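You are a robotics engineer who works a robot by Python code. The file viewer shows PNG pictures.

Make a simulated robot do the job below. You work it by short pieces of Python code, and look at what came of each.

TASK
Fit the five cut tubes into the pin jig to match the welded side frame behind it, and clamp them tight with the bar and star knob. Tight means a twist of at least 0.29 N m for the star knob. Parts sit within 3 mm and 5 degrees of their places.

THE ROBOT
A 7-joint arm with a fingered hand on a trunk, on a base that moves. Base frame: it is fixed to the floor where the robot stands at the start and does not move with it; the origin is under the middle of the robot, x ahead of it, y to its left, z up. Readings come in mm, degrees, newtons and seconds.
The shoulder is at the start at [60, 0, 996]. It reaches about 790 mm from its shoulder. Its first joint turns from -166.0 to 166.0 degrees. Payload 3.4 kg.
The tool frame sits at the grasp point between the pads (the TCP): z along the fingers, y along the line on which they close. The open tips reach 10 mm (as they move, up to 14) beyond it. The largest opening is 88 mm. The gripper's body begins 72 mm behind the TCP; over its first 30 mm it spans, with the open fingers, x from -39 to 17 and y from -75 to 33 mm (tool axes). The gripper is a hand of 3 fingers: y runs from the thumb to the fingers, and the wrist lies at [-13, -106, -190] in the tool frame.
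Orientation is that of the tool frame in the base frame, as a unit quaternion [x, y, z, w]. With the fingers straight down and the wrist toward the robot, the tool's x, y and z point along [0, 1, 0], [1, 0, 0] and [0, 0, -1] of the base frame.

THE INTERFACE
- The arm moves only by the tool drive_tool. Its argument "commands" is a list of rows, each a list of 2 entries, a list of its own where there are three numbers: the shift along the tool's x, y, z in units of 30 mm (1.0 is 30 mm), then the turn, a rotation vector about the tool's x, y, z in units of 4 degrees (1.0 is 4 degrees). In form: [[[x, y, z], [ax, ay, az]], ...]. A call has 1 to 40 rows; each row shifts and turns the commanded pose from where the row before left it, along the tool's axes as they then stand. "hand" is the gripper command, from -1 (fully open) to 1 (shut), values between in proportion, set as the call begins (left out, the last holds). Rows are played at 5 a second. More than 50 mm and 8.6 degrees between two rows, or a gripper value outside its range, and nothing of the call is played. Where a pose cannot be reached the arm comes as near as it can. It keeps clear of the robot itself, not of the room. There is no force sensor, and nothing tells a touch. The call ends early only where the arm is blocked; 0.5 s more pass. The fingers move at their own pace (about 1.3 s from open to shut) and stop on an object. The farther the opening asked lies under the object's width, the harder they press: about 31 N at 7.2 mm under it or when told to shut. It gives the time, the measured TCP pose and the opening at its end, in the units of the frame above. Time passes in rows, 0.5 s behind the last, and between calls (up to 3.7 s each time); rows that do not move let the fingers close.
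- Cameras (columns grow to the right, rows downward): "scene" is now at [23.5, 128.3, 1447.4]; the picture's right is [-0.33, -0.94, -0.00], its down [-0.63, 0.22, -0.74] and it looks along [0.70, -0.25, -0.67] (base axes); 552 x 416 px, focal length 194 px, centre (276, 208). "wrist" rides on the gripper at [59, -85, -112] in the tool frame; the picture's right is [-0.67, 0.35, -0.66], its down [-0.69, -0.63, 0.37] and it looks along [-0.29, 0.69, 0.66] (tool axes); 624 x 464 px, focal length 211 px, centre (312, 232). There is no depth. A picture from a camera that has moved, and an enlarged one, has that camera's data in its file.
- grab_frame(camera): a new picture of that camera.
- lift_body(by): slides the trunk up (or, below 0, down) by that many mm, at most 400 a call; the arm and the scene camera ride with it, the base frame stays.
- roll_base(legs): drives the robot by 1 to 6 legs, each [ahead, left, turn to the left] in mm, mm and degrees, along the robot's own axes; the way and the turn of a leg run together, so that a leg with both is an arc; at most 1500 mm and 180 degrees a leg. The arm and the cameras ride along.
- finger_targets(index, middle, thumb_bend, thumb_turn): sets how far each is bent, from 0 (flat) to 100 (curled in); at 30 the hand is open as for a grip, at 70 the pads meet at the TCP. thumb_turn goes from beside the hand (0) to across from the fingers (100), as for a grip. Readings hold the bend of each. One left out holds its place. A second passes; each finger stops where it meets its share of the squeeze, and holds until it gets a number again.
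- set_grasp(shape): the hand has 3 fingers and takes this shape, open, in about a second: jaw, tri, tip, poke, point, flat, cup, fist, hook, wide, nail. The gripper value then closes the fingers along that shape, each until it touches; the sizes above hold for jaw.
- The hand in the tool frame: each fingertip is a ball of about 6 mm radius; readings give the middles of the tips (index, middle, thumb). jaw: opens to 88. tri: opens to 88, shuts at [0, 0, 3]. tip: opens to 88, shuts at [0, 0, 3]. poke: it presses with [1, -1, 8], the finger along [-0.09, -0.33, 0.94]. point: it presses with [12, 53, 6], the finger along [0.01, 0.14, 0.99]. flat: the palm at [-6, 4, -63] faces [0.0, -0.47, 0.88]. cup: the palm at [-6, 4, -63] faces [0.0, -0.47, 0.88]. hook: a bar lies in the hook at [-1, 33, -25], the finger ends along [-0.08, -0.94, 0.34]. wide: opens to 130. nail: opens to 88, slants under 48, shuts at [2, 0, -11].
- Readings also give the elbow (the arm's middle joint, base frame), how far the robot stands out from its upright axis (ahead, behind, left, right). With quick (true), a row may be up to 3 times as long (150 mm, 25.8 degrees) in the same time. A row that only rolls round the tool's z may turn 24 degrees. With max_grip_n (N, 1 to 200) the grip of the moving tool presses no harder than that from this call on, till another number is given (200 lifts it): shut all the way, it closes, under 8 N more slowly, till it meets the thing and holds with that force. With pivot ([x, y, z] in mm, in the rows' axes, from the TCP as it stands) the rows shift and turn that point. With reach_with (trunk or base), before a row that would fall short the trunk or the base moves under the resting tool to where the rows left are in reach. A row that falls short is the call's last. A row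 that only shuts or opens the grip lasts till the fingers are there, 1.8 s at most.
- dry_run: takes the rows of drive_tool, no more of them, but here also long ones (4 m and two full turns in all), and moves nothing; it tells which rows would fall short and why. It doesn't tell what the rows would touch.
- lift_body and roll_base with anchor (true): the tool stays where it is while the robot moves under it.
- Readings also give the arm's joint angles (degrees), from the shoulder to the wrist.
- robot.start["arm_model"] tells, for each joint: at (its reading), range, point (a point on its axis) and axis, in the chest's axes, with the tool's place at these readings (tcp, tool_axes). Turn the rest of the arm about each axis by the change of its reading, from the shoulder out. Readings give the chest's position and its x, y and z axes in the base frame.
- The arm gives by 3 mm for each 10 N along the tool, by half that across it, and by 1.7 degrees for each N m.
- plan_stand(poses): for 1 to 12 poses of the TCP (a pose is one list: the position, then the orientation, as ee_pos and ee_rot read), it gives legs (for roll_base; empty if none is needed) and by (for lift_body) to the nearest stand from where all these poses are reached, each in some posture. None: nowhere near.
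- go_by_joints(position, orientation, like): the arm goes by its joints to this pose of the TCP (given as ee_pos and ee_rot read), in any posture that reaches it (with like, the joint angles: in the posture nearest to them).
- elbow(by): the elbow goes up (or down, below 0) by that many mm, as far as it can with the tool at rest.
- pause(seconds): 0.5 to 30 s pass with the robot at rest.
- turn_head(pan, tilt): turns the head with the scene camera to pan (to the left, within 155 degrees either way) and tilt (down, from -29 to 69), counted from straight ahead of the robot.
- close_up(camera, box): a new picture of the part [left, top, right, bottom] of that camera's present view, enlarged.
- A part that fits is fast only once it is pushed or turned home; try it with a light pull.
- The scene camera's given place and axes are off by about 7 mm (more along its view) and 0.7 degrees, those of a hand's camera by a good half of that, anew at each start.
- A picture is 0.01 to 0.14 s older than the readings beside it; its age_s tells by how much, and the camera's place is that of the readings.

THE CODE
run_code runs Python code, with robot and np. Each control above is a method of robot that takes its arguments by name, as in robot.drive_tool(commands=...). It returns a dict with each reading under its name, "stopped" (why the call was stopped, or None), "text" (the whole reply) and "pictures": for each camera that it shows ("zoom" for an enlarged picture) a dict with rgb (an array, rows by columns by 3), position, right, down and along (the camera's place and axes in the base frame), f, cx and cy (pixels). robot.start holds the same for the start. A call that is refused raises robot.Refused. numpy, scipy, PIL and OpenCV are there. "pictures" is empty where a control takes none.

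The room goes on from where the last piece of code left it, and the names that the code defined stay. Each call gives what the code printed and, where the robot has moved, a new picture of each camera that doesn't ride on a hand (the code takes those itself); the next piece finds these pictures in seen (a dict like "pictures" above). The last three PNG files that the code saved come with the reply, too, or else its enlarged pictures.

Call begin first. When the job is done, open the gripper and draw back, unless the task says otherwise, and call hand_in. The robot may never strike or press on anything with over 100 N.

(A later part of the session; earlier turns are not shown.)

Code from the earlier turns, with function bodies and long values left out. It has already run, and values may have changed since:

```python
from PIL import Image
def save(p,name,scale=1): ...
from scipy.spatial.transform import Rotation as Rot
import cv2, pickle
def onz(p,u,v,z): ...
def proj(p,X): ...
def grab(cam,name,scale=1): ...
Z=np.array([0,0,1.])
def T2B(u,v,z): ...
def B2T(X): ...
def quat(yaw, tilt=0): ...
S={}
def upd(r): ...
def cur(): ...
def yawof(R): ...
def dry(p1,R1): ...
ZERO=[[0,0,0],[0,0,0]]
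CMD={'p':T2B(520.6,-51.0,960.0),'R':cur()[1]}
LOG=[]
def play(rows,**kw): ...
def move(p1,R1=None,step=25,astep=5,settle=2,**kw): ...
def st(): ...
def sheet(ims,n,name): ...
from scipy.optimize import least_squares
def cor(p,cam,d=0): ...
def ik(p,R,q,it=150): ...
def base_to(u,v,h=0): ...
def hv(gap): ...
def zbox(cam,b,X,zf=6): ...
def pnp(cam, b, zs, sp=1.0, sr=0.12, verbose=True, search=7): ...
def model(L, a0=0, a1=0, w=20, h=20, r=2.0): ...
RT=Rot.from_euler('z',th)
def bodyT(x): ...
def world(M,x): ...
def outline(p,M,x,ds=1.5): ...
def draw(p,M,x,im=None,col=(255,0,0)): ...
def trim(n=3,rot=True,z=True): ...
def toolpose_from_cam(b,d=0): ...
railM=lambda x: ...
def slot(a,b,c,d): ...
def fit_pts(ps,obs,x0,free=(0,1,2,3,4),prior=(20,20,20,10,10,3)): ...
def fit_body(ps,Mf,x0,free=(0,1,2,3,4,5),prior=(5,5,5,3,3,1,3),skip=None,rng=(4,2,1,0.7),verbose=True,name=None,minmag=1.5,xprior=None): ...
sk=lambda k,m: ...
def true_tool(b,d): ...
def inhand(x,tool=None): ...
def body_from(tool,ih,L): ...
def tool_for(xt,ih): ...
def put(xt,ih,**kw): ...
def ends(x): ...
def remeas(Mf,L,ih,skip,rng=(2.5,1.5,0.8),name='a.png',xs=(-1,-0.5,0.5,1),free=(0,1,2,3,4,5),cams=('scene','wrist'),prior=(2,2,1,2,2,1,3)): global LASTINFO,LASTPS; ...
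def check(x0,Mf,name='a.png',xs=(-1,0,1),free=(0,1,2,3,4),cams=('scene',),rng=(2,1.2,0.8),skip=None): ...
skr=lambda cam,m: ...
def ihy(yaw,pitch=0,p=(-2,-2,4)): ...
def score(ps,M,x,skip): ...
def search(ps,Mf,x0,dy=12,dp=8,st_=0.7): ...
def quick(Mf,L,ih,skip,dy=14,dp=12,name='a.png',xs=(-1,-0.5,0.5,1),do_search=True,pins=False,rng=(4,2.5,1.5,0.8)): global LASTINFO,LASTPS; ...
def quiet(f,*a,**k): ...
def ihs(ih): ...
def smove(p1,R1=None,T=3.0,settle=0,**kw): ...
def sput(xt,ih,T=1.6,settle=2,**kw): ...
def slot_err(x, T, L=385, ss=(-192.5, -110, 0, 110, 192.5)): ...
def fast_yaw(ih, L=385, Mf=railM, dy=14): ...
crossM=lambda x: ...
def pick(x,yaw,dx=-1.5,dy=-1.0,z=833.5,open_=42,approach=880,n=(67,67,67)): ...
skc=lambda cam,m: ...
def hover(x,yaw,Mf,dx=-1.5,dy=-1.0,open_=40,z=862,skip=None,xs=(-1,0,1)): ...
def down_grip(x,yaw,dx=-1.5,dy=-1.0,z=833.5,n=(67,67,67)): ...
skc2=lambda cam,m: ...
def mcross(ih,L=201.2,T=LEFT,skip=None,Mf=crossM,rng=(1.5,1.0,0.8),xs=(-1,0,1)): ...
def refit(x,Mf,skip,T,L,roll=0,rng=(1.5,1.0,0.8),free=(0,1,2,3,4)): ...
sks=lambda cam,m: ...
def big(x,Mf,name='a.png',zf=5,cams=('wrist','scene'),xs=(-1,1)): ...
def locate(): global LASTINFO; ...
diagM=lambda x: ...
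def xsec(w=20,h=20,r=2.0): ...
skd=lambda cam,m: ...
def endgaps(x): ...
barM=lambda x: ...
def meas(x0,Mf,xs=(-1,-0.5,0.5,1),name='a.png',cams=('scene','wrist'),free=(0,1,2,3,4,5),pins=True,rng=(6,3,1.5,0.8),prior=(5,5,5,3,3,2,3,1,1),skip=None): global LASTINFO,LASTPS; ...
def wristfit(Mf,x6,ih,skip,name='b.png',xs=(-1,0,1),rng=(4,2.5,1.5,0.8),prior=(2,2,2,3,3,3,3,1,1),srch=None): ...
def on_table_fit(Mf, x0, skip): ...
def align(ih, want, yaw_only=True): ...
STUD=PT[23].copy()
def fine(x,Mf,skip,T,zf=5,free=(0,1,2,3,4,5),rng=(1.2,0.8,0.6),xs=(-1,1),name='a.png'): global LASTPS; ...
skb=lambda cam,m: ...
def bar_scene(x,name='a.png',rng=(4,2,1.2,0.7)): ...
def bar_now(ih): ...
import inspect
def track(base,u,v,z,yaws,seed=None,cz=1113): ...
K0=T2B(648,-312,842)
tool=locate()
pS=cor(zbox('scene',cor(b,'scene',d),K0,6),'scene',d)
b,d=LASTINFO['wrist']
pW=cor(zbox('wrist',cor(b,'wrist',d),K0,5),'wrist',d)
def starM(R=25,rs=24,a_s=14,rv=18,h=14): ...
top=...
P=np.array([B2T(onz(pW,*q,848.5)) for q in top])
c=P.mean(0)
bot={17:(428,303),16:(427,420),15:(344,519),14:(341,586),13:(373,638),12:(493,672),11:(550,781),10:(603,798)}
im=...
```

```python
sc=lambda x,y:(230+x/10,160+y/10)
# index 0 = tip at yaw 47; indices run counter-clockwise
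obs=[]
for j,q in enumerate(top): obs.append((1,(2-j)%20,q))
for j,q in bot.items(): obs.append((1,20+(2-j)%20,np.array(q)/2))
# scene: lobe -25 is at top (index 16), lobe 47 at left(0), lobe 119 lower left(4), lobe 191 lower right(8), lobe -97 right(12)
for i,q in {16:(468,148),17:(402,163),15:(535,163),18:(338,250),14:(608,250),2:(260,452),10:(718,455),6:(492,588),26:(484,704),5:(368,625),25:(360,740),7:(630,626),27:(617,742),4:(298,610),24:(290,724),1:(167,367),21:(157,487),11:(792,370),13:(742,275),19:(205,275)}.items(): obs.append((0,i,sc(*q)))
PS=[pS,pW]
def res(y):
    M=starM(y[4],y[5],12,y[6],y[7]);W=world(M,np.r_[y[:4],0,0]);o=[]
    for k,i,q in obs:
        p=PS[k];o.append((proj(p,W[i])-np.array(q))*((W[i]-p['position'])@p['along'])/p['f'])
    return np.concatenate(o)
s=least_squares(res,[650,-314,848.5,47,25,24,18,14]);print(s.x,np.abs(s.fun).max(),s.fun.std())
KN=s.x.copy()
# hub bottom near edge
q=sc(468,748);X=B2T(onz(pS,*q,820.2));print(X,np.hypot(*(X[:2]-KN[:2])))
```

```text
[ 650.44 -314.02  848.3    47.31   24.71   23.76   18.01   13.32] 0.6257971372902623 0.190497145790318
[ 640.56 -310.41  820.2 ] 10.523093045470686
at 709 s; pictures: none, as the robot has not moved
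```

```python
Rk=quat(49.4);pk=T2B(KN[0],KN[1],0)-Rk.apply([-1.3,-2.3,0])
smove(pk+Z*870,Rk,T=2.5,settle=2,hand=hv(62));st()
for zz in (858,851,846):
    move(pk+Z*zz,step=2.5,settle=1);st()
    if LOG[-1][0][2]>3.5: print('TOUCH');break
play([ZERO]*2);st();print(S['fingertips'])
tool=locate();print(B2T(tool[0]),yawof(tool[1]));print('knob in tool',tool[1].inv().apply(T2B(*KN[:3])-tool[0]))
b,d=LASTINFO['scene'];pS=cor(zbox('scene',cor(b,'scene',d),K0,6),'scene',d)
b,d=LASTINFO['wrist'];pW=cor(zbox('wrist',cor(b,'wrist',d),K0,3),'wrist',d)
save(pS,'a.png',2);save(pW,'b.png',2)
```

```text
t 712.4 uvz [ 651.85 -312.64  870.1 ] yaw 49.14 err [ 0.9  -1.21  0.1 ] [ 0.23 -0.04 -0.26] gap 61.3 J [48.3, 56.0, 18.0, 76.8, 29.5, 50.8, -106.8] base [94.2, -150.7, -19.4] cz 1112.1
t 713.8 uvz [ 650.59 -312.66  857.3 ] yaw 49.14 err [-0.37 -1.24 -0.7 ] [ 0.23 -0.04 -0.26] gap 61.3 J [48.3, 57.6, 18.0, 76.2, 29.5, 50.0, -107.5] base [94.2, -150.7, -19.4] cz 1112.1
t 714.8 uvz [ 651.26 -311.58  851.6 ] yaw 49.14 err [ 0.31 -0.15  0.6 ] [ 0.23 -0.04 -0.26] gap 61.3 J [48.3, 58.5, 18.1, 75.9, 29.5, 49.5, -108.0] base [94.2, -150.7, -19.4] cz 1112.1
t 715.7 uvz [ 651.18 -312.56  845.2 ] yaw 49.14 err [ 0.23 -1.13 -0.8 ] [ 0.23 -0.04 -0.26] gap 61.3 J [48.4, 59.3, 18.1, 75.9, 29.5, 49.0, -108.5] base [94.2, -150.7, -19.4] cz 1112.1
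t 716.1 uvz [ 651.28 -312.52  845.1 ] yaw 49.14 err [ 0.33 -1.1  -0.9 ] [ 0.23 -0.04 -0.26] gap 61.3 J [48.4, 59.3, 18.1, 75.8, 29.5, 49.0, -108.4] base [94.2, -150.7, -19.4] cz 1112.1
[[4.7, 37.1, 3.8], [-8.5, 37.1, 2.4], [-0.3, -38.4, 0.9]]
scene pins 16 med err 0.10 max 0.46 shift uvz [0.2  0.87 0.48] rot [ 0.    0.03 -0.05]
wrist pins 1 med err 0.00 max 0.00 shift uvz [ 0.28 -0.03  0.06] rot [ 0.   -0.01 -0.01]
[ 651.33 -311.48  844.29] 49.08219591614603
knob in tool [-0.98 -2.48 -4.03]
at 716 s; pictures: scene, a.png, b.png
```

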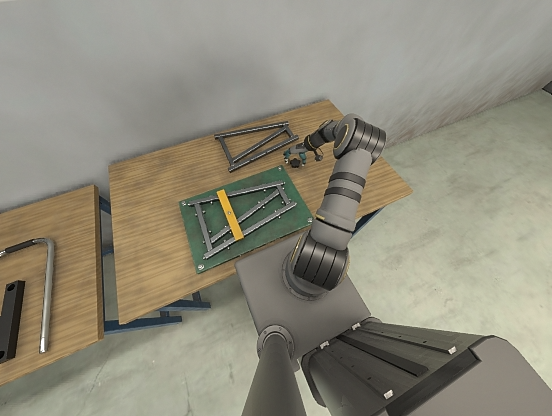

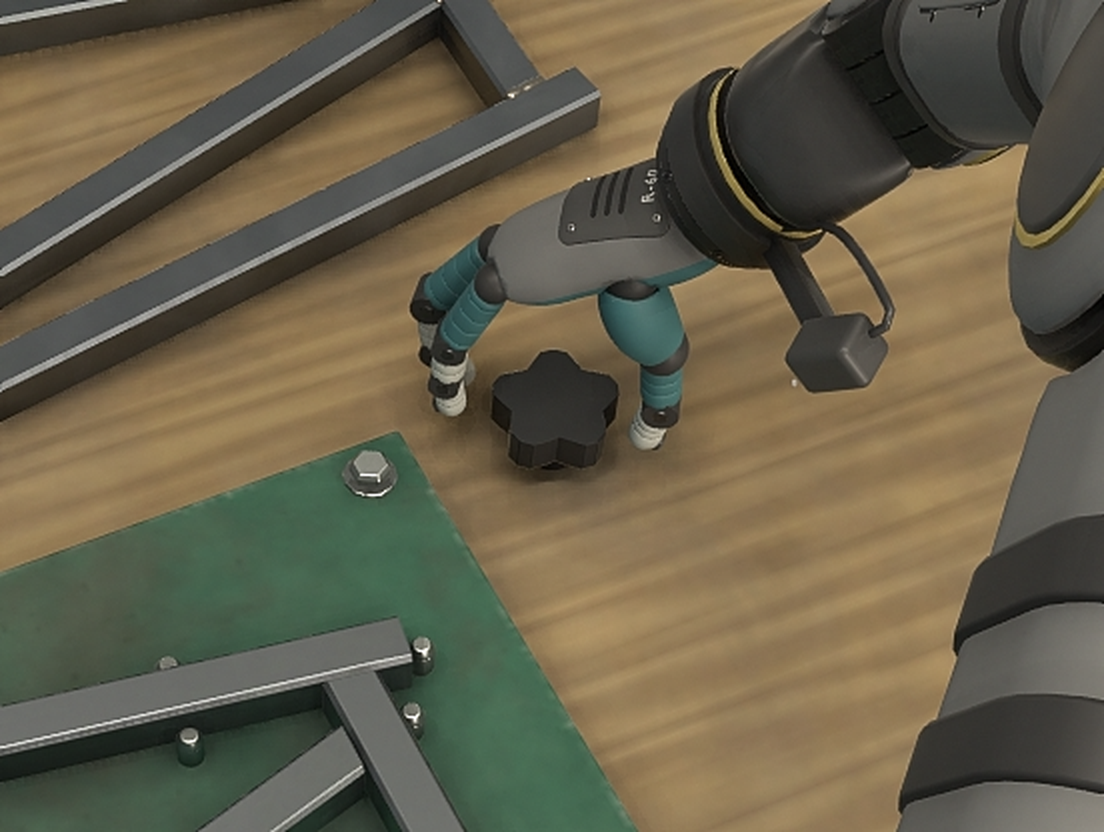

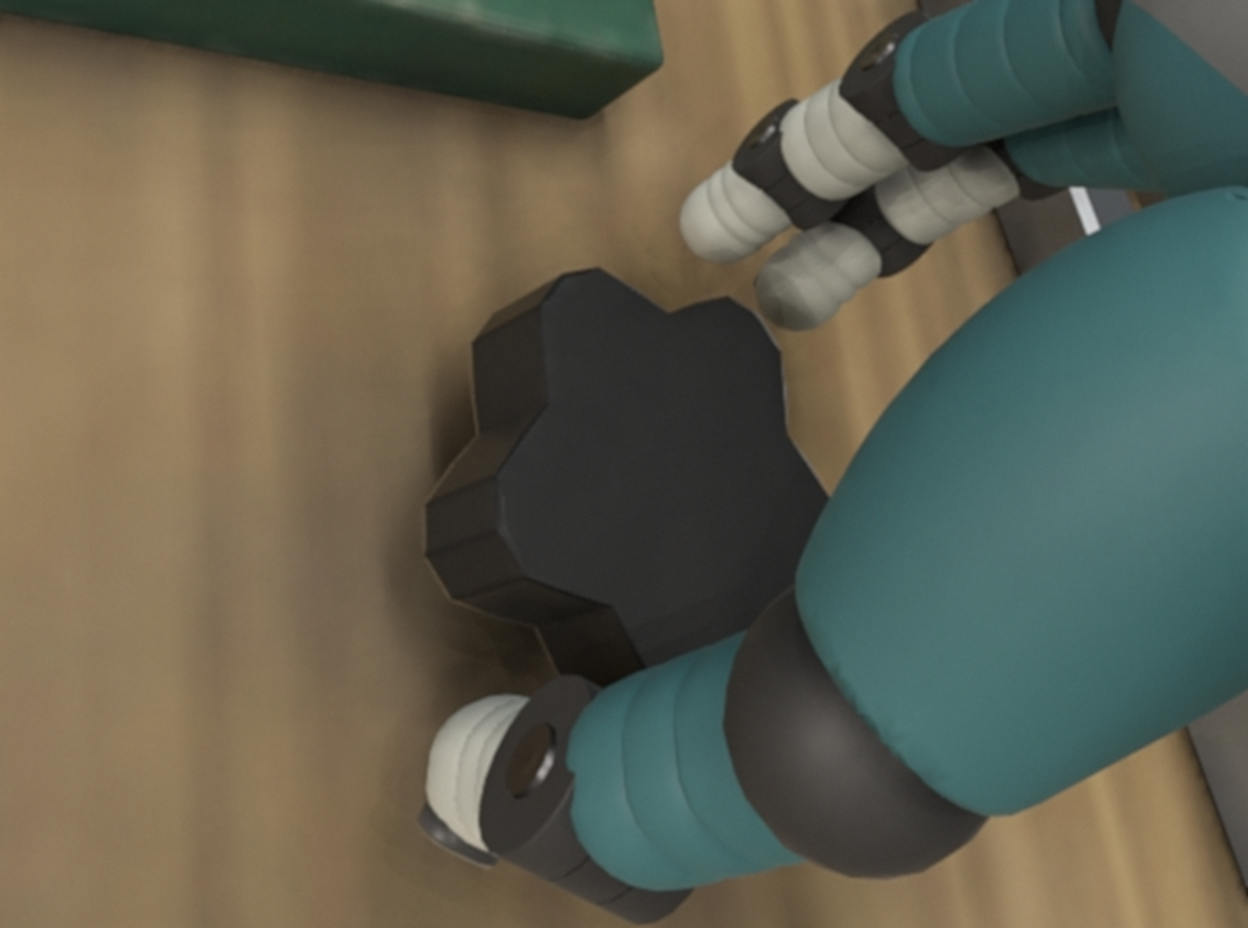

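```python
from matplotlib.path import Path as MPath
```

```text
Traceback (most recent call last):
  File "code114", line 1, in <module>
    from matplotlib.path import Path as MPath
ModuleNotFoundError: No module named 'matplotlib'
at 716 s; pictures: none, as the robot has not moved
```

```python
play([ZERO]*4,hand=hv(48));print(S['finger_gap'],S['fingertips'],S['bend'])
upd(robot.finger_targets(index=58,middle=58,thumb_bend=58));upd(robot.pause(seconds=0.5));print(S['finger_gap'],S['fingertips'],S['bend']);st()
b=robot.grab_frame(camera='scene')['pictures']['scene'];d=LASTINFO['scene'][1];pS=cor(zbox('scene',cor(b,'scene',d),K0,6),'scene',d)
b=robot.grab_frame(camera='wrist')['pictures']['wrist'];pW=cor(zbox('wrist',cor(b,'wrist'),K0,3),'wrist')
save(pS,'a.png',2);save(pW,'b.png',2)
```

```text
47.1 [[5.3, 28.5, 2.6], [-8.9, 30.4, 3.4], [0.7, -30.1, 1.9]] [49.0, 48.0, 50.0, 100.0]
36.6 [[6.7, 21.4, 3.9], [-9.6, 22.3, 4.1], [0.5, -30.3, 4.0]] [55.0, 55.0, 54.0, 99.0]
t 719.0 uvz [ 649.75 -311.79  846.3 ] yaw 49.14 err [ 0.42 -1.07 -0.8 ] [ 0.23 -0.04 -0.26] gap 36.6 J [48.3, 59.2, 18.1, 75.9, 29.5, 49.0, -108.3] base [94.2, -150.7, -19.4] cz 1112.1
at 719 s; pictures: scene, a.png, b.png
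```

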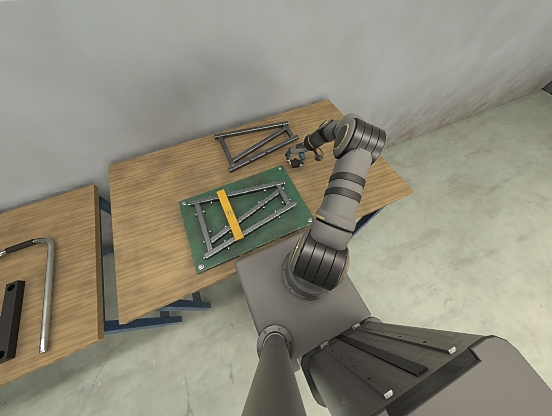

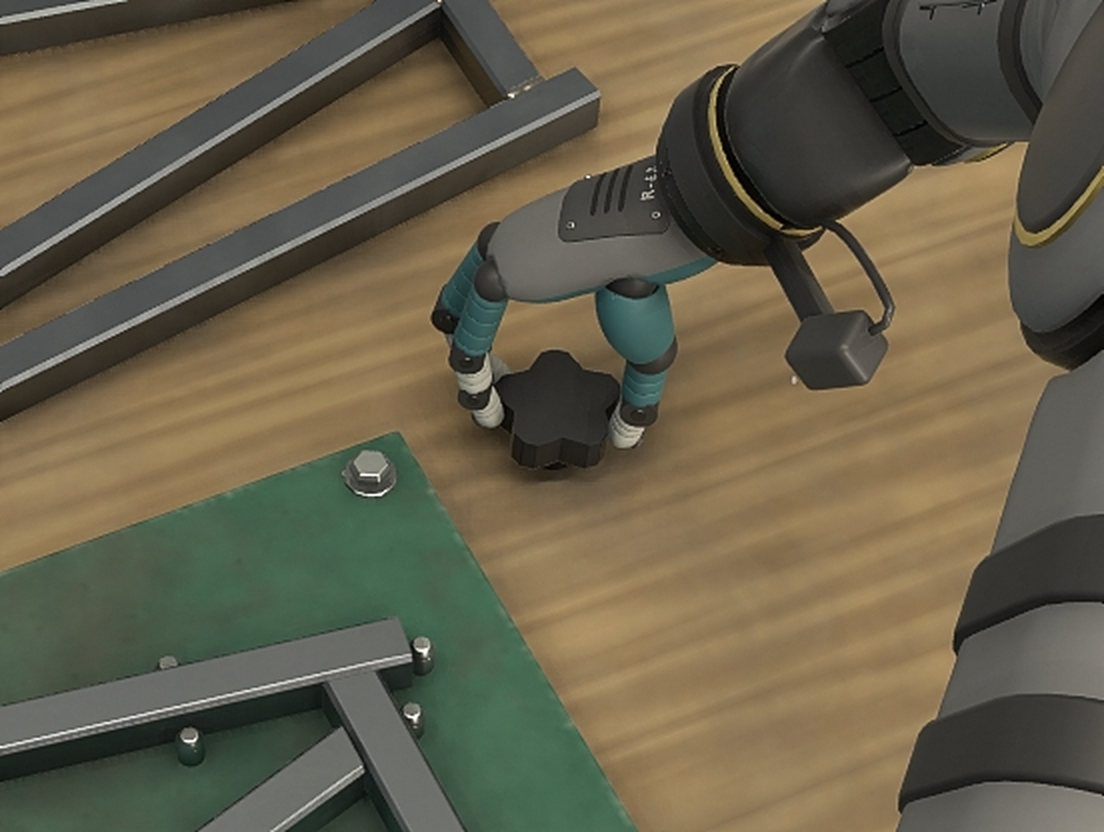

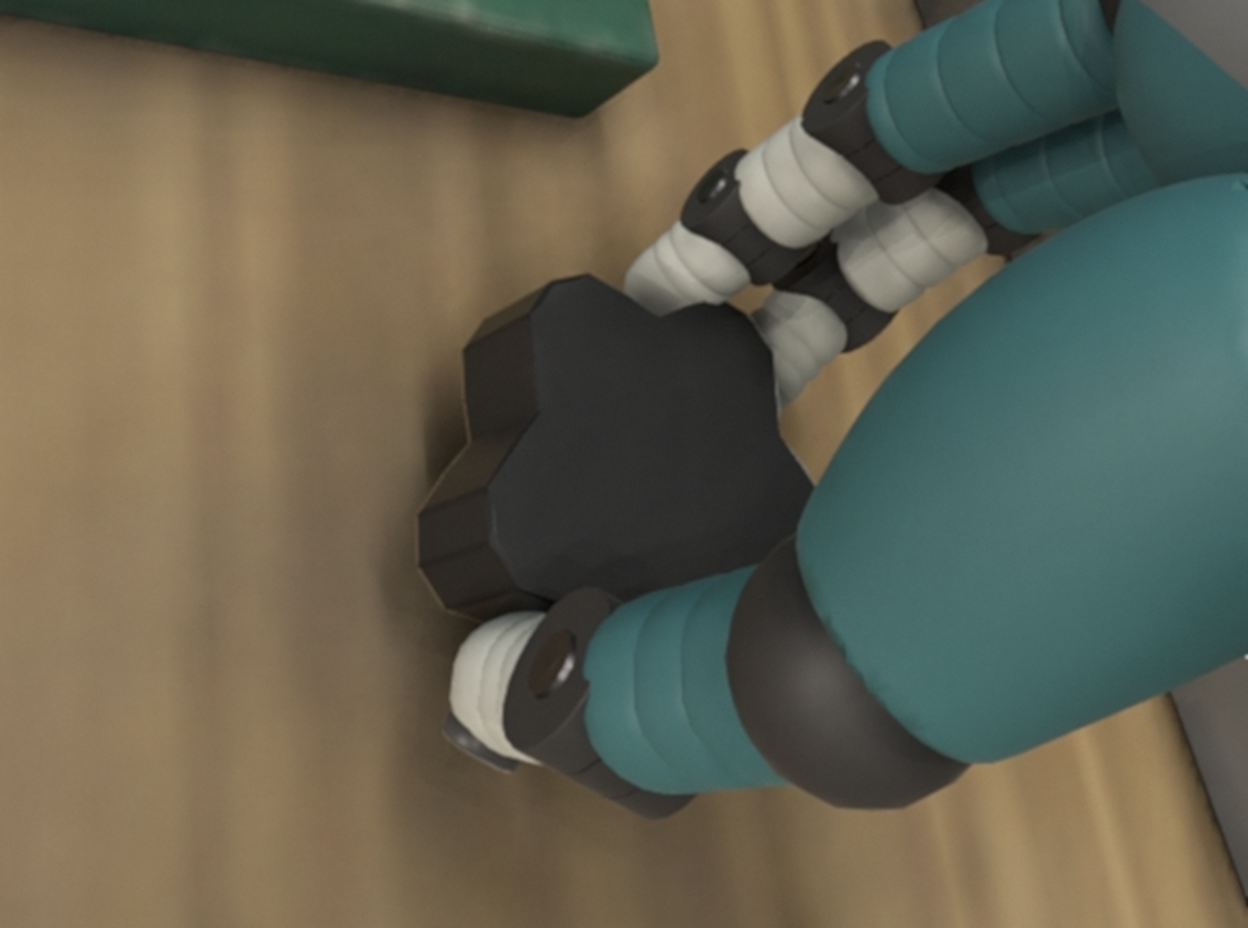

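```python
KM=starM(24.71,23.76,12,18.01,13.6)
def k_edges(p,x):
    # visible edges of the star prism: (point in body, tangent, kind)
    c,R=bodyT(x);cam=R.inv().apply(p['position']-c);poly=KM[:20,:2].astype(np.float32);out=[]
    def vis(m):
        if m[2]>-1e-6: return True
        d=cam-m;t=np.linspace(0.02,1,30)[:,None]*(-m[2]/d[2]);Q=m+t*d
        return all(cv2.pointPolygonTest(poly,(float(a),float(b)),True)<0.02 for a,b in Q[:,:2])
    def sil(m,n):
        # is the ray just outside the edge free of the body
        d=cam-m;d/=np.linalg.norm(d);Q=m+n*0.8-np.linspace(-25,25,60)[:,None]*d
        return not any(-13.6<q[2]<0 and cv2.pointPolygonTest(poly,(float(q[0]),float(q[1])),False)>0 for q in Q)
    fr=[]
    for i in range(20):
        j=(i+1)%20;e=KM[j]-KM[i];L=np.linalg.norm(e);n=np.array([e[1],-e[0],0])/L;f=n@(cam-KM[i])>0;fr.append(f)
        for t in ((0.3,0.7) if L<7 else (0.2,0.4,0.6,0.8)):
            m=KM[i]+t*e
            if f:
                out.append((m,e/L,'in'));mb=m+[0,0,-13.6]
                if vis(mb) and sil(mb,np.array([0,0,-1.])): out.append((mb,e/L,'sil'))
            else: out.append((m,e/L,'sil' if sil(m,n) else 'in'))
    for i in range(20):
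        if i%4==2: continue
        for t in (0.25,0.5,0.75):
            m=KM[i]+[0,0,-13.6*t]
            if fr[i]!=fr[i-1] and vis(m): out.append((m,np.array([0,0,1.]),'sil' if sil(m,KM[i]/24) else 'in'))
    return out
def k_draw(p,x,gain=1.8,s=2):
    im=cv2.resize(np.clip(p['rgb']*float(gain),0,255).astype(np.uint8),None,fx=s,fy=s,interpolation=cv2.INTER_CUBIC);c,R=bodyT(x)
    for m,t,k in k_edges(p,x):
        a,b=[(proj(p,c+R.apply(m+g*t))*s-0.5)*16 for g in (-0.5,0.5)];cv2.line(im,tuple(int(v) for v in a),tuple(int(v) for v in b),(255,0,0) if k=='sil' else (255,160,0),1,cv2.LINE_AA,4)
    return im
def k_fit(ps,x0,free=(0,1,2,3,4,5),prior=(3,3,3,5,3,3),rng=(3,1.5,0.8),skip=None,name='a.png',verbose=True):
    x=np.array(x0,float);xi=x.copy();free=list(free)
    ims=[cv2.GaussianBlur(np.log(p['rgb'].astype(np.float32)+8),(0,0),0.8) for p in ps]
    for rg in rng:
        c,R=bodyT(x);ob=[]
        for k,p in enumerate(ps):
            H,Wd=p['rgb'].shape[:2]
            for m,t,kind in k_edges(p,x):
                if skip and skip(k,m): continue
                X=c+R.apply(m);q=proj(p,X);dep=(X-p['position'])@p['along']
                if not(8<q[0]<Wd-8 and 8<q[1]<H-8): continue
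                tg=proj(p,X+R.apply(t)*1e-2)-q;tg/=np.linalg.norm(tg);n=np.array([-tg[1],tg[0]]);ppm=p['f']/dep
                R_=max(rg*ppm,2.0);s=np.arange(-R_-1.5,R_+1.51,0.25)
                pts=q+s[:,None,None]*n+np.linspace(-0.7,0.7,5)[None,:,None]*max(ppm,1.5)*tg-0.5
                pr=cv2.remap(ims[k],pts[...,0].astype(np.float32),pts[...,1].astype(np.float32),cv2.INTER_LINEAR,borderMode=cv2.BORDER_REPLICATE).mean(1)
                if kind=='sil': pr=np.exp(pr)/60
                g=(pr[10:]-pr[:-10])/2.5;mag=np.abs(g).mean(1);ss=s[5:-5]
                if kind=='in' and (rg>1.6 or ppm<2.5): continue
                pk=[a for a in range(1,len(mag)-1) if mag[a]>=mag[a-1] and mag[a]>mag[a+1] and mag[a]>max(0.03 if kind=='sil' else 0.012,0.6*mag.max())]
                if not pk: continue
                a=min(pk,key=lambda a:abs(ss[a]))
                if kind=='sil':
                    lo=pr[a+5-5:a+5+6].min(0)*60-8
                    if lo.max()>95 or lo[1]-lo[0]>10: continue
                ob.append((k,m,q+ss[a]*n,n,ppm,1.0 if kind=='sil' else 0.3))
        K=np.array([o[0] for o in ob]);M=np.array([o[1] for o in ob]);Q=np.array([o[2] for o in ob]);N=np.array([o[3] for o in ob]);PP=np.array([o[4] for o in ob]);Wt=np.array([o[5] for o in ob])
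        def res(y):
            xx=x.copy();xx[free]=y;c,R=bodyT(xx);X=c+R.apply(M);e=np.zeros(len(ob))
            for k,p in enumerate(ps):
                m=K==k
                if m.any(): e[m]=((proj(p,X[m])-Q[m])*N[m]).sum(1)/PP[m]
            return e/0.2
        y=x[free].copy();pr_=np.array(prior,float)[free]
        for it in range(12):
            e=res(y);Jm=np.stack([(res(y+1e-3*v)-e)/1e-3 for v in np.eye(len(y))],1);cc=max(1.2,rg*1.5);w_=0.4*Wt/(1+(e/cc)**2)
            Hs=Jm.T@(Jm*w_[:,None])+np.diag(1/pr_**2);y=y-np.linalg.solve(Hs,Jm.T@(w_*e)+(y-xi[free])/pr_**2)
        x[free]=y
    e=res(y)*0.2
    if verbose: print('knob',x,'n',len(e),'inl',(np.abs(e)<0.35).sum(),'med %.2f'%np.median(np.abs(e)),'sd',np.sqrt(np.diag(np.linalg.inv(Hs))))
    if name:
        o=[]
        for k,p in enumerate(ps):
            s=max(2,int(round(10/(p['f']/((bodyT(x)[0]-p['position'])@p['along'])))));im=k_draw(p,x,s=s)
            for q,ee in zip(Q[K==k],e[K==k]): cv2.circle(im,(int(q[0]*s),int(q[1]*s)),2,(0,255,0) if abs(ee)<0.35 else (255,0,255),-1)
            cq=proj(p,bodyT(x)[0]-Z*8)*s;o.append(cv2.getRectSubPix(im,(760,760),(float(cq[0]),float(cq[1]))))
        sheet(o,len(o),name)
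    return x
xk=k_fit([pS,pW],np.r_[KN[:4],0,0],name='b.png')
smove(CMD['p']+Z*15,T=2,settle=1);smove(CMD['p']+Z*70,T=2.5,settle=3);st();print(S['fingertips'])
```

```text
knob [ 649.85 -314.4   848.18   48.48    0.4    -2.28] n 117 inl 69 med 0.27 sd [0.14 0.11 0.16 0.4  0.62 0.47]
t 724.4 uvz [ 650.87 -312.88  930.7 ] yaw 49.14 err [-0.08 -1.45 -0.3 ] [ 0.23 -0.04 -0.26] gap 36.7 J [48.9, 47.8, 18.5, 78.3, 28.9, 56.1, -102.3] base [94.2, -150.7, -19.4] cz 1112.1
[[6.7, 21.4, 3.9], [-9.6, 22.3, 4.1], [0.5, -30.3, 4.0]]
at 724 s; pictures: scene, b.png
```

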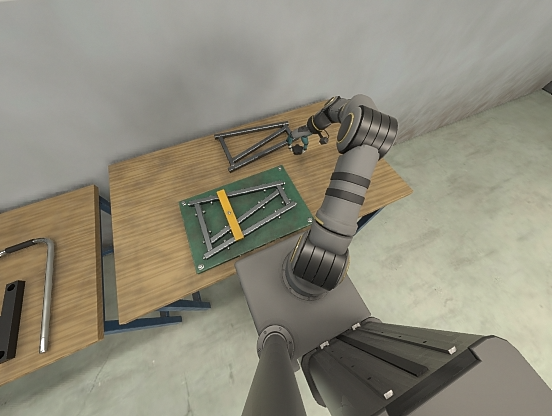

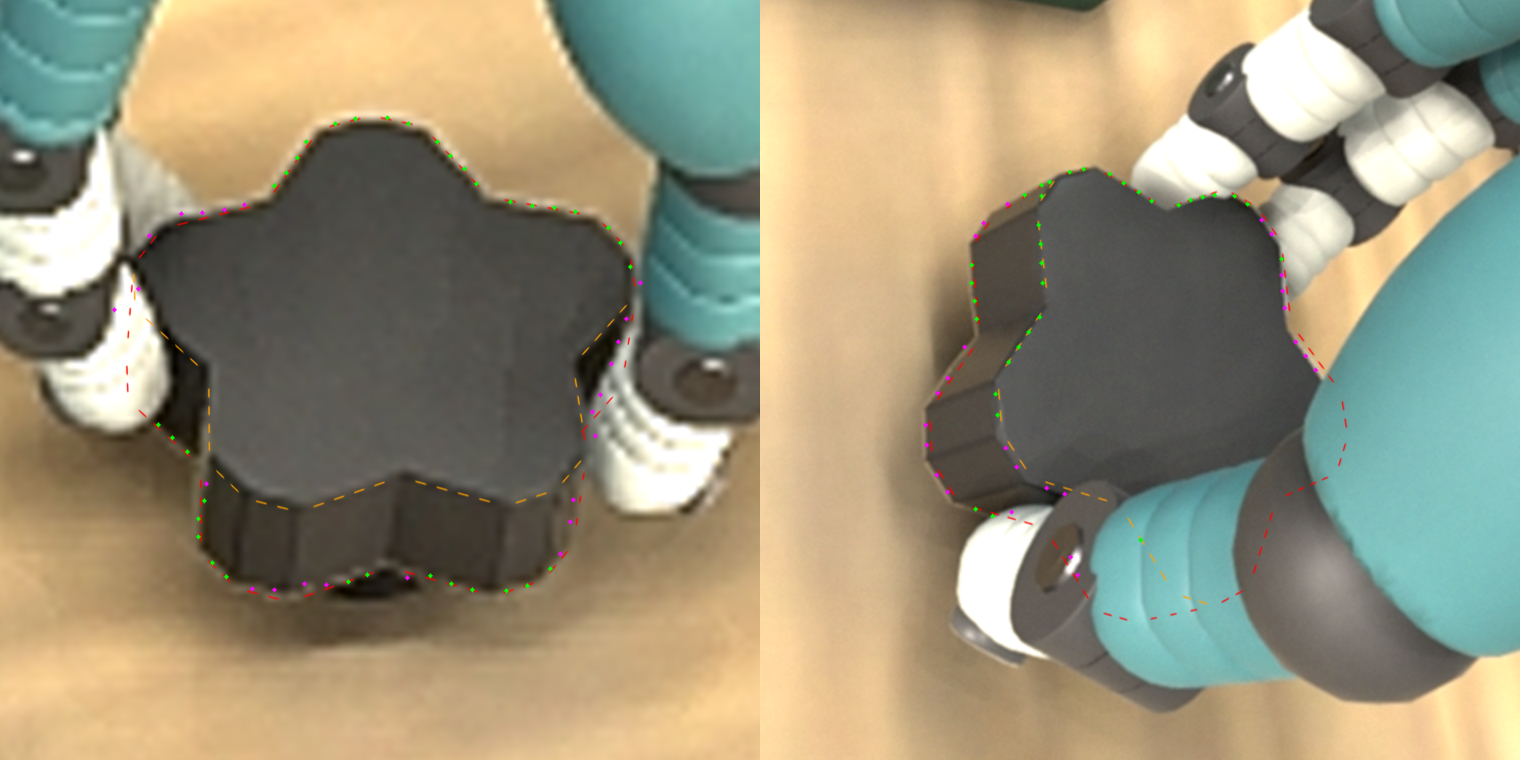

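```python
smove(T2B(600,-250,975),quat(70),T=3,settle=1);st()
base_to(80,100)
print(dry(T2B(516,39,945),quat(100))['text'])
smove(T2B(516,39,945),quat(100),T=3.5,settle=3);st();print(S['fingertips'],S["joints allow a turn about the tool's z of"])
for yw in (140,160,180,20,-20,-44):
    p0,R0=cur();n=int(abs(yw-100)/5);r=robot.dry_run(commands=[[[0,0,0],[0,0,float(-np.sign(yw-100)*1.25)]]]*n);print(yw,r['text'][:300].split('\n')[0])
```

```text
t 727.8 uvz [ 600.01 -249.84  974.8 ] yaw 69.41 err [ 0.01  0.16 -0.2 ] [-0.   -0.23 -0.59] gap 36.7 J [50.7, 35.4, 23.6, 91.2, 25.7, 64.9, -112.9] base [94.2, -150.7, -19.4] cz 1112.1
base [ 78.9 102.6  -0.6] ee-cmd [ 3.47  3.63 -1.6 ] dyaw -0.19
every row is in reach
fingertips at the last pose, as now bent (base frame): [[496.0, -114.0, 941.0], [512.0, -116.0, 942.0], [493.0, -165.0, 942.0]]
t 734.6 uvz [518.77  42.51 943.6 ] yaw 99.63 err [ 2.77  3.51 -1.4 ] [ 0.12 -0.44 -0.37] gap 36.0 J [43.5, 38.5, 28.7, 94.7, 16.1, 69.3, -126.0] base [108.6, 70.4, -20.1] cz 1113.6
[[6.7, 21.4, 3.9], [-9.6, 22.3, 4.1], [0.5, -30.3, 4.0]] [100.0, -110.0]
140 every row is in reach
160 every row is in reach
180 every row is in reach
20 every row is in reach
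-20 every row is in reach
-44 every row is in reach
at 735 s; pictures: scene
```

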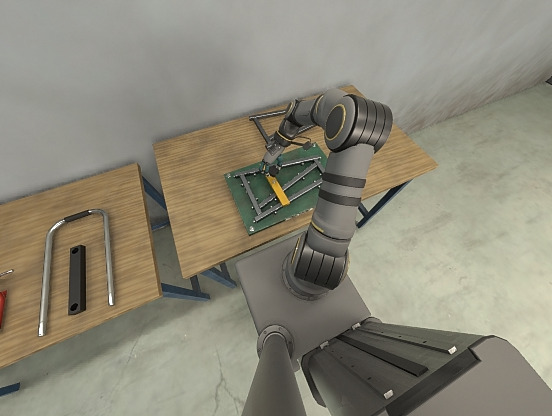

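```python
src=inspect.getsource(k_edges).replace('13.6','KH');KH=13.2;exec(src);KM=starM(24.71,23.76,12,18.01,KH)
def k_pics(X,loc=True):
    tool=quiet(locate)
    b,d=LASTINFO['scene'];pS=cor(zbox('scene',cor(b,'scene',d),X,6),'scene',d)
    b,d=LASTINFO['wrist'];pW=cor(zbox('wrist',cor(b,'wrist',d),X,3),'wrist',d)
    return tool,pS,pW
ihk=(np.array([-1.0,-3.2,-3.2]),Rk.inv()*RT*Rot.from_euler('z',48,degrees=True))
def k_skip_w(ihk):
    def f(m):
        t=ihk[0]+ihk[1].apply(m)
        return t[1]<-19 or (t[0]<-6 and t[1]<1)
    return f
x0=body_from(cur(),ihk,0)[:6]
tool,pS,pW=k_pics(bodyT(x0)[0]);x0=body_from(tool,ihk,0)[:6];print(x0)
sw=k_skip_w(ihk)
xa=k_fit([pW],x0,skip=lambda k,m:sw(m),name=None)
xk=k_fit([pS,pW],xa,skip=lambda k,m:k==1 and sw(m),name='b.png');ihk=inhand(xk,tool)
save(pS,'a.png',2)
```

```text
[521.54  40.61 947.53  98.31  -0.04  -0.41]
knob [521.89  39.43 947.71 100.62  -0.72  -1.55] n 43 inl 42 med 0.07 sd [0.23 0.64 0.86 0.6  1.15 0.8 ]
knob [521.88  40.05 946.82  99.88  -1.16  -2.54] n 86 inl 59 med 0.18 sd [0.11 0.15 0.12 0.41 0.67 0.56]
in hand [-1.24 -3.81 -2.49] xaxis [ 0.16 57.28 -1.13] tool-cmd [ 4.03  4.6  -0.68] [ 0.1  -0.4  -0.29]
at 735 s; pictures: b.png, a.png
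```

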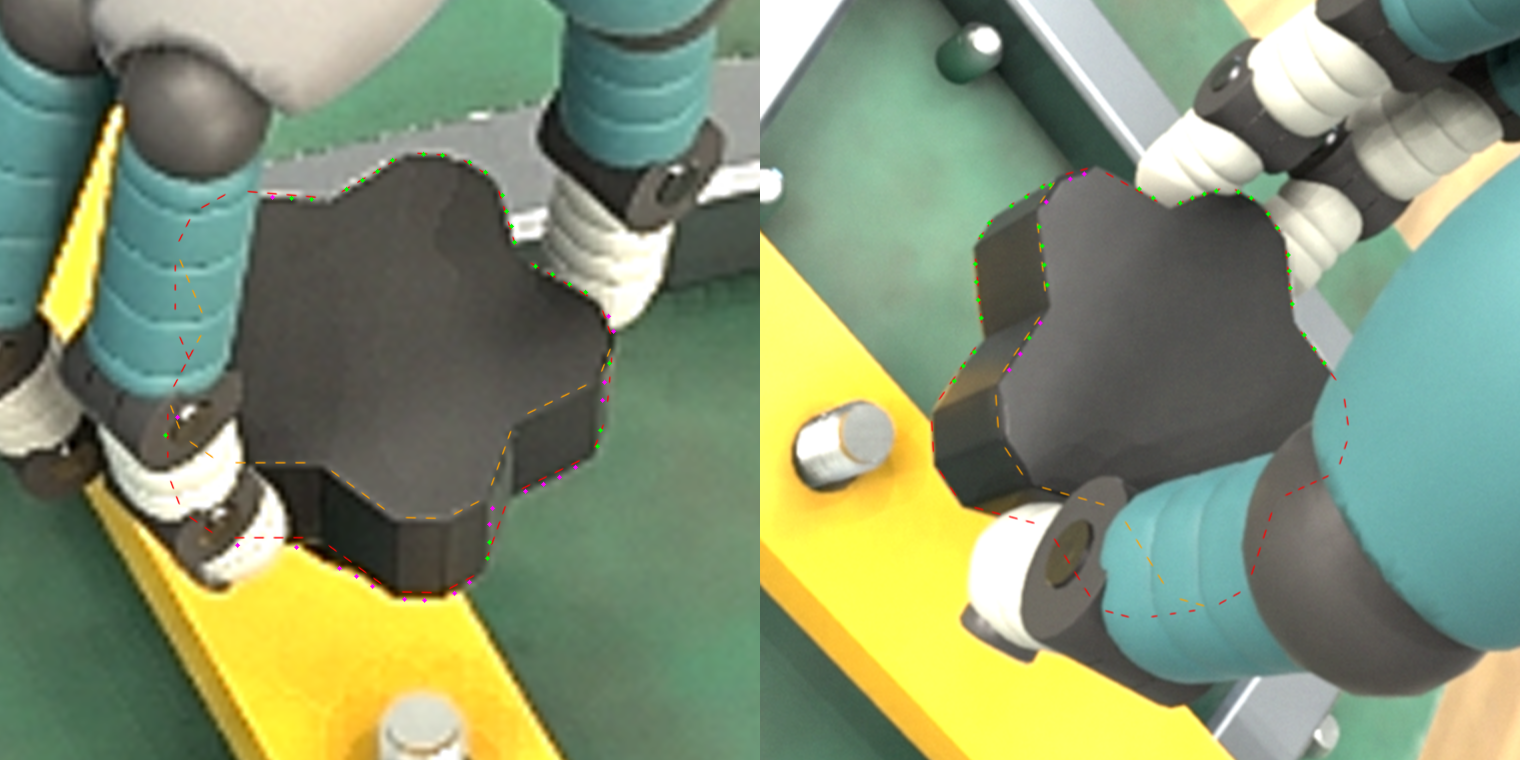

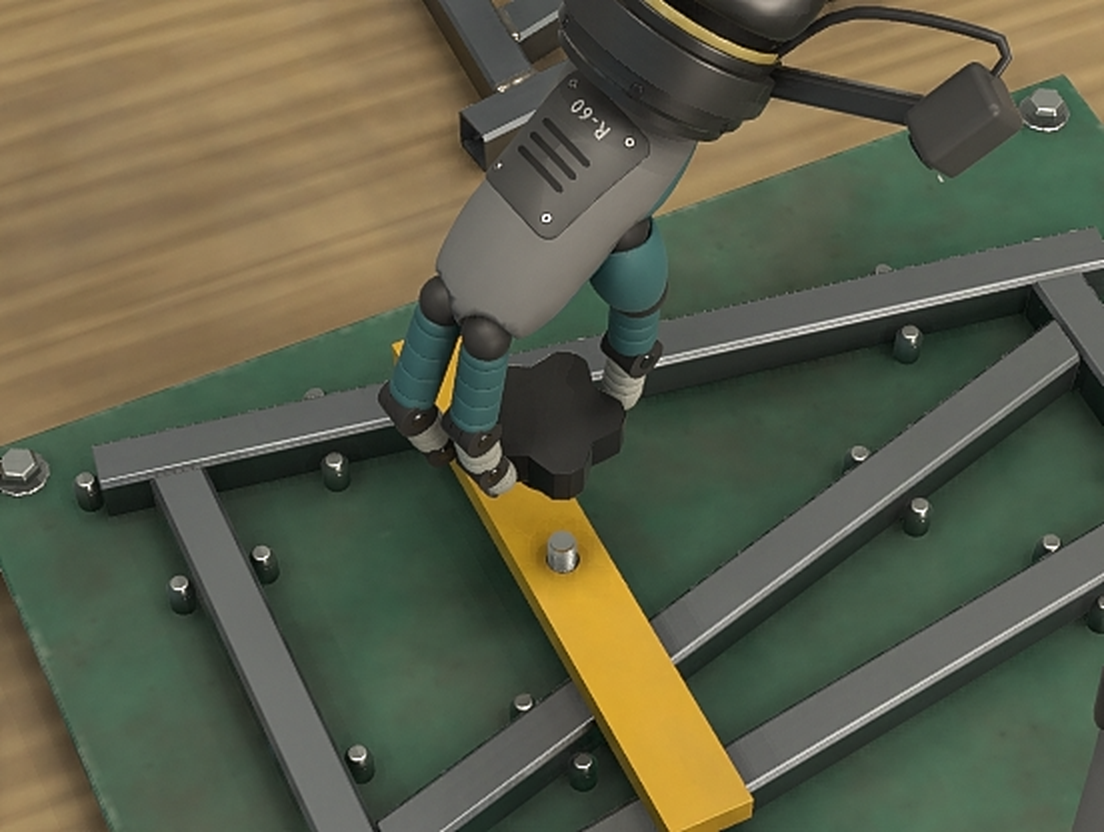

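```python
def follow(poses,settle=2,**kw):
    p,R=CMD['p'].copy(),CMD['R'];rows=[]
    for p1,R1 in poses:
        rows.append([[float(a) for a in R.inv().apply(p1-p)/30],[float(a) for a in np.degrees((R.inv()*R1).as_rotvec())/4]]);p,R=p1,R1
    return play(rows+[ZERO]*settle,**kw)
AXK=np.array([-1.2,-3.7,0])
def spin(dyaw,dz=0,rate=6,settle=2,dxy=(0,0),**kw):
    p0,R0=CMD['p'].copy(),CMD['R'];C=p0+R0.apply(AXK);n=int(np.ceil(abs(dyaw)/rate))+2
    w=np.ones(n);w[0]=w[-1]=0.35
    if n>4:w[1]=w[-2]=0.7
    s=np.cumsum(w)/w.sum();poses=[]
    for a in s:
        R=Rot.from_rotvec(Z*np.radians(dyaw*a))*R0;poses.append((C+a*T2B(dxy[0],dxy[1],dz)-R.apply(AXK),R))
    return follow(poses,settle,**kw)
CMD['p']=CMD['p']+T2B(4.0,4.6,-0.7)
R=quat(100);smove(T2B(STUD[0],STUD[1],930)-R.apply(AXK),R,T=2,settle=2)
VIEWS=[]
def view():
    x0=body_from(cur(),ihk,0)[:6];tool,pS,pW=k_pics(bodyT(x0)[0]);VIEWS.append((tool,pS,pW,dict(CMD),cur()))
    ax=lambda t:B2T(t[0]+t[1].apply(AXK))
    print('yaw %.1f'%yawof(tool[1]),'axis true-cmd',ax(tool)-ax((CMD['p'],CMD['R'])),'read-cmd',ax(cur())-ax((CMD['p'],CMD['R'])),'rot',np.degrees(B2T((tool[1]*CMD['R'].inv()).as_rotvec())),S['joint angles'],S['chest position'][2])
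view()
for dy in (35,35,-35,-35,-35,-35,-35,-35):
    spin(dy,settle=2);view()
sheet([v[1]['rgb'] for v in VIEWS],3,'a.png')
```

```text
yaw 99.7 axis true-cmd [ 0.97 -0.58  0.11] read-cmd [ 0.13 -1.34  0.4 ] rot [ 0.21 -0.26 -0.31] [44.0, 39.6, 28.4, 96.1, 15.8, 67.4, -127.3] 1113.6
yaw 134.9 axis true-cmd [ 0.29  0.2  -0.12] read-cmd [-0.12  0.28  2.01] rot [ 0.1  -0.32 -0.15] [36.5, 47.0, 30.1, 84.1, -0.7, 84.3, -144.1] 1113.6
yaw 170.0 axis true-cmd [ 0.27 -0.71  0.2 ] read-cmd [-0.03 -1.01 -0.09] rot [ 0.09 -0.08 -0.04] [29.7, 49.7, 32.1, 80.4, -17.8, 93.5, -164.8] 1113.6
yaw 134.9 axis true-cmd [ 0.44 -0.42 -0.11] read-cmd [-0.85 -0.92  0.62] rot [-0.05 -0.29 -0.07] [36.6, 47.0, 30.2, 84.1, -1.0, 84.3, -143.9] 1113.6
yaw 100.1 axis true-cmd [ 0.03 -0.14  0.65] read-cmd [-1.65 -0.7   1.12] rot [-0.15 -0.17  0.13] [44.2, 39.5, 28.9, 96.2, 15.1, 67.5, -127.0] 1113.6
yaw 64.8 axis true-cmd [ 0.36 -0.17 -0.34] read-cmd [-0.38 -0.81 -0.7 ] rot [-0.04 -0.25 -0.18] [50.6, 29.5, 29.2, 112.6, 33.2, 45.9, -114.4] 1113.6
yaw 30.0 axis true-cmd [ 0.26 -0.4  -0.98] read-cmd [-1.5  -0.86  0.9 ] rot [-0.15 -0.19  0.02] [54.6, 20.0, 33.7, 127.7, 56.7, 22.5, -106.0] 1113.6
yaw -5.0 axis true-cmd [-0.24 -0.75 -0.15] read-cmd [-1.15 -1.06  1.29] rot [ 0.15 -0.19 -0.  ] [25.9, 11.0, 12.7, 136.5, 137.8, 5.3, -146.4] 1114.0
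yaw -40.2 axis true-cmd [ 0.22 -0.32 -0.29] read-cmd [-0.18 -1.52  0.19] rot [ 0.22 -0.25 -0.19] [-59.8, 26.1, -63.9, 134.4, 165.0, -5.1, -121.2] 1114.0
at 754 s; pictures: scene, a.png
```

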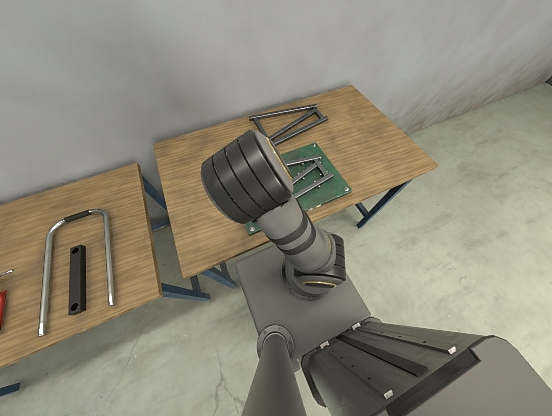

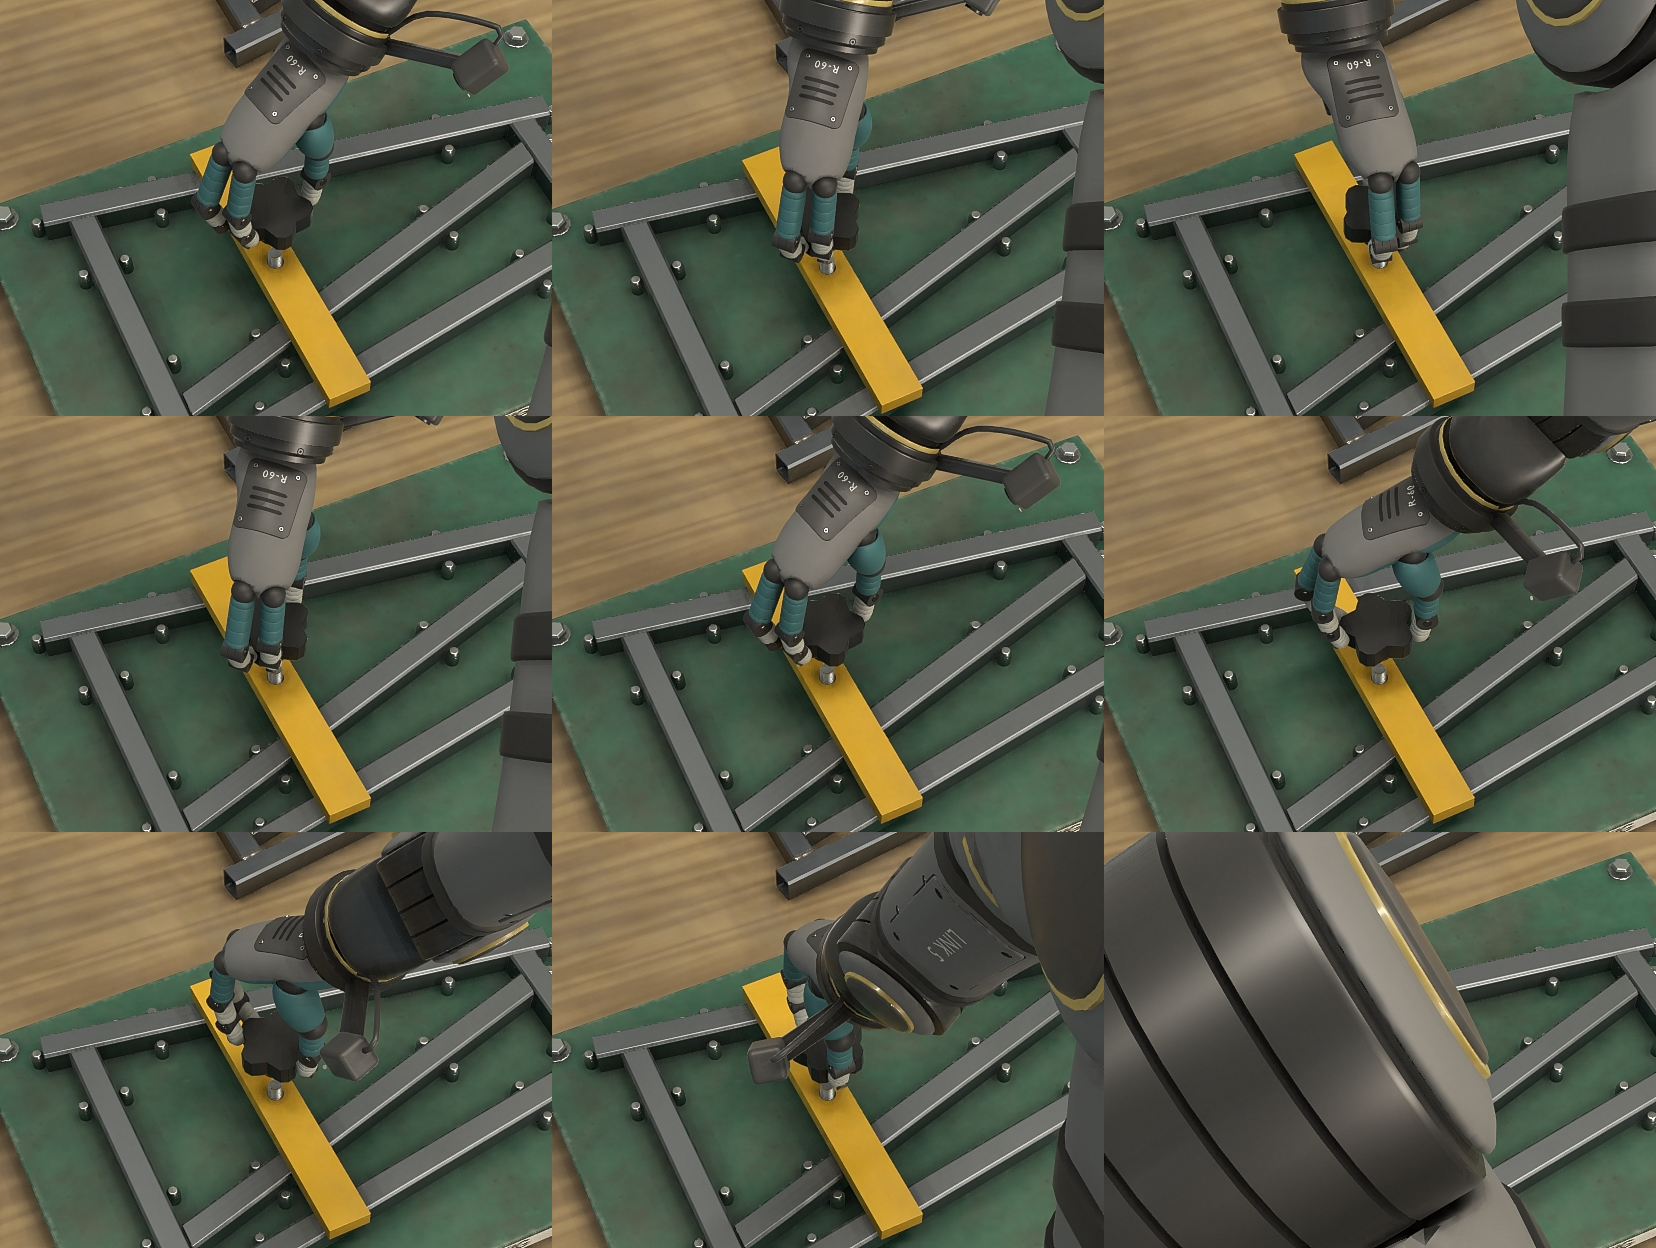

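```python
for dy in (35,35,35):
    spin(dy,rate=4,settle=2);st()
view()
```

```text
t 756.9 uvz [518.39  37.28 930.3 ] yaw -5.15 err [-1.16 -2.23  0.3 ] [ 0.36 -0.28 -0.15] gap 35.8 J [-24.2, 13.7, -38.7, 136.6, 111.7, 13.4, -114.0] base [108.6, 70.4, -20.1] cz 1113.7
t 759.6 uvz [517.42  38.53 930.9 ] yaw 29.89 err [-0.95 -3.    0.9 ] [ 0.14 -0.29 -0.11] gap 35.8 J [-13.6, 21.1, -38.8, 127.7, 81.7, 41.3, -119.2] base [108.6, 70.4, -20.1] cz 1113.7
t 762.4 uvz [514.7  41.7 930.8] yaw 64.83 err [-1.54 -0.8   0.8 ] [-0.01 -0.23 -0.17] gap 35.7 J [-7.4, 31.6, -37.1, 112.4, 65.3, 65.1, -133.7] base [108.6, 70.4, -20.1] cz 1112.8
yaw 64.8 axis true-cmd [-0.32 -1.42  0.02] read-cmd [-1.55 -0.8   0.8 ] rot [ 0.01 -0.14 -0.18] [-7.4, 31.6, -37.1, 112.4, 65.3, 65.1, -133.7] 1112.8
at 762 s; pictures: scene, 2439_zoom.png, 2440_zoom.png, 2441_zoom.png
```

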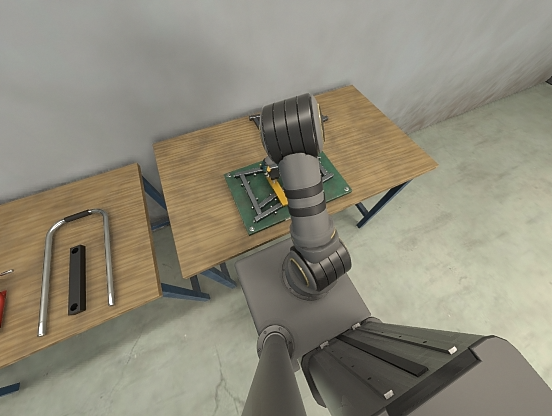

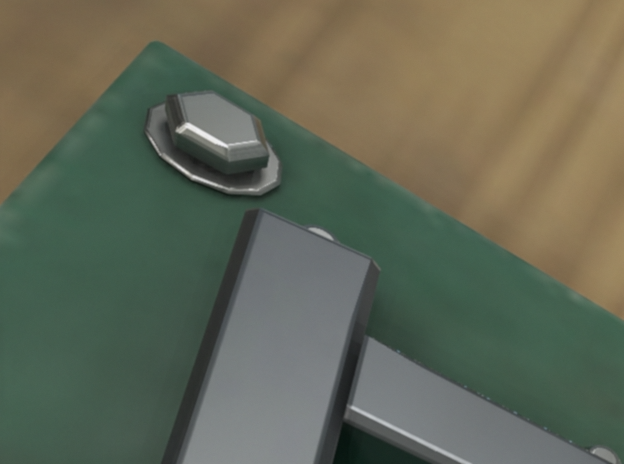

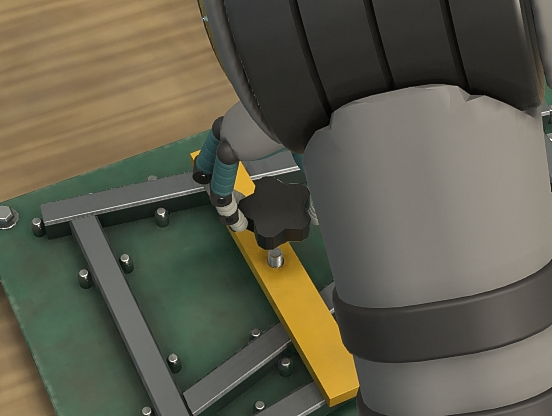

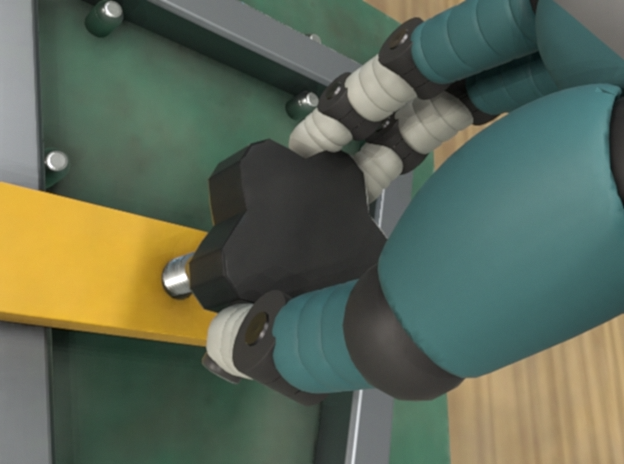

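```python
smove(CMD['p']+Z*100,T=3,settle=2);st()
q,e=ik(*[None]*0 or (Rot.from_euler('z',S['robot x, y, heading'][2],degrees=True).inv().apply(CMD['p']-np.array(S['chest position'])),(Rot.from_euler('z',S['robot x, y, heading'][2],degrees=True).inv()*CMD['R']).as_matrix()),[55,20,35,112,33,55,-114],it=30);print(q,e)
r=upd(robot.go_by_joints(position=[float(a) for a in CMD['p']],orientation=[float(a) for a in CMD['R'].as_quat()],like=[float(a) for a in q]));print(r['stopped'])
upd(robot.pause(seconds=0.5));play([ZERO]*2);st();print(S['fingertips'])
grab('wrist','w',1);
```

```text
t 765.8 uvz [ 514.88   40.6  1030.1 ] yaw 64.83 err [-1.36 -1.9   0.1 ] [-0.01 -0.23 -0.17] gap 35.7 J [-11.4, 17.8, -41.2, 108.4, 52.2, 71.4, -117.9] base [108.6, 70.4, -20.1] cz 1112.8
[  54.62   16.6    33.8   108.22   32.44   60.49 -104.63] 2.1062933397192866e-14
None
t 769.1 uvz [ 515.73   42.7  1031.  ] yaw 64.83 err [-0.51  0.2   1.  ] [ 0.1  -0.23 -0.17] gap 35.3 J [52.6, 16.2, 31.3, 108.4, 33.4, 60.5, -105.3] base [108.6, 70.4, -20.1] cz 1114.2
[[6.4, 20.6, 5.2], [-9.6, 22.3, 4.1], [0.5, -30.3, 4.0]]
at 769 s; pictures: scene, w.png
```

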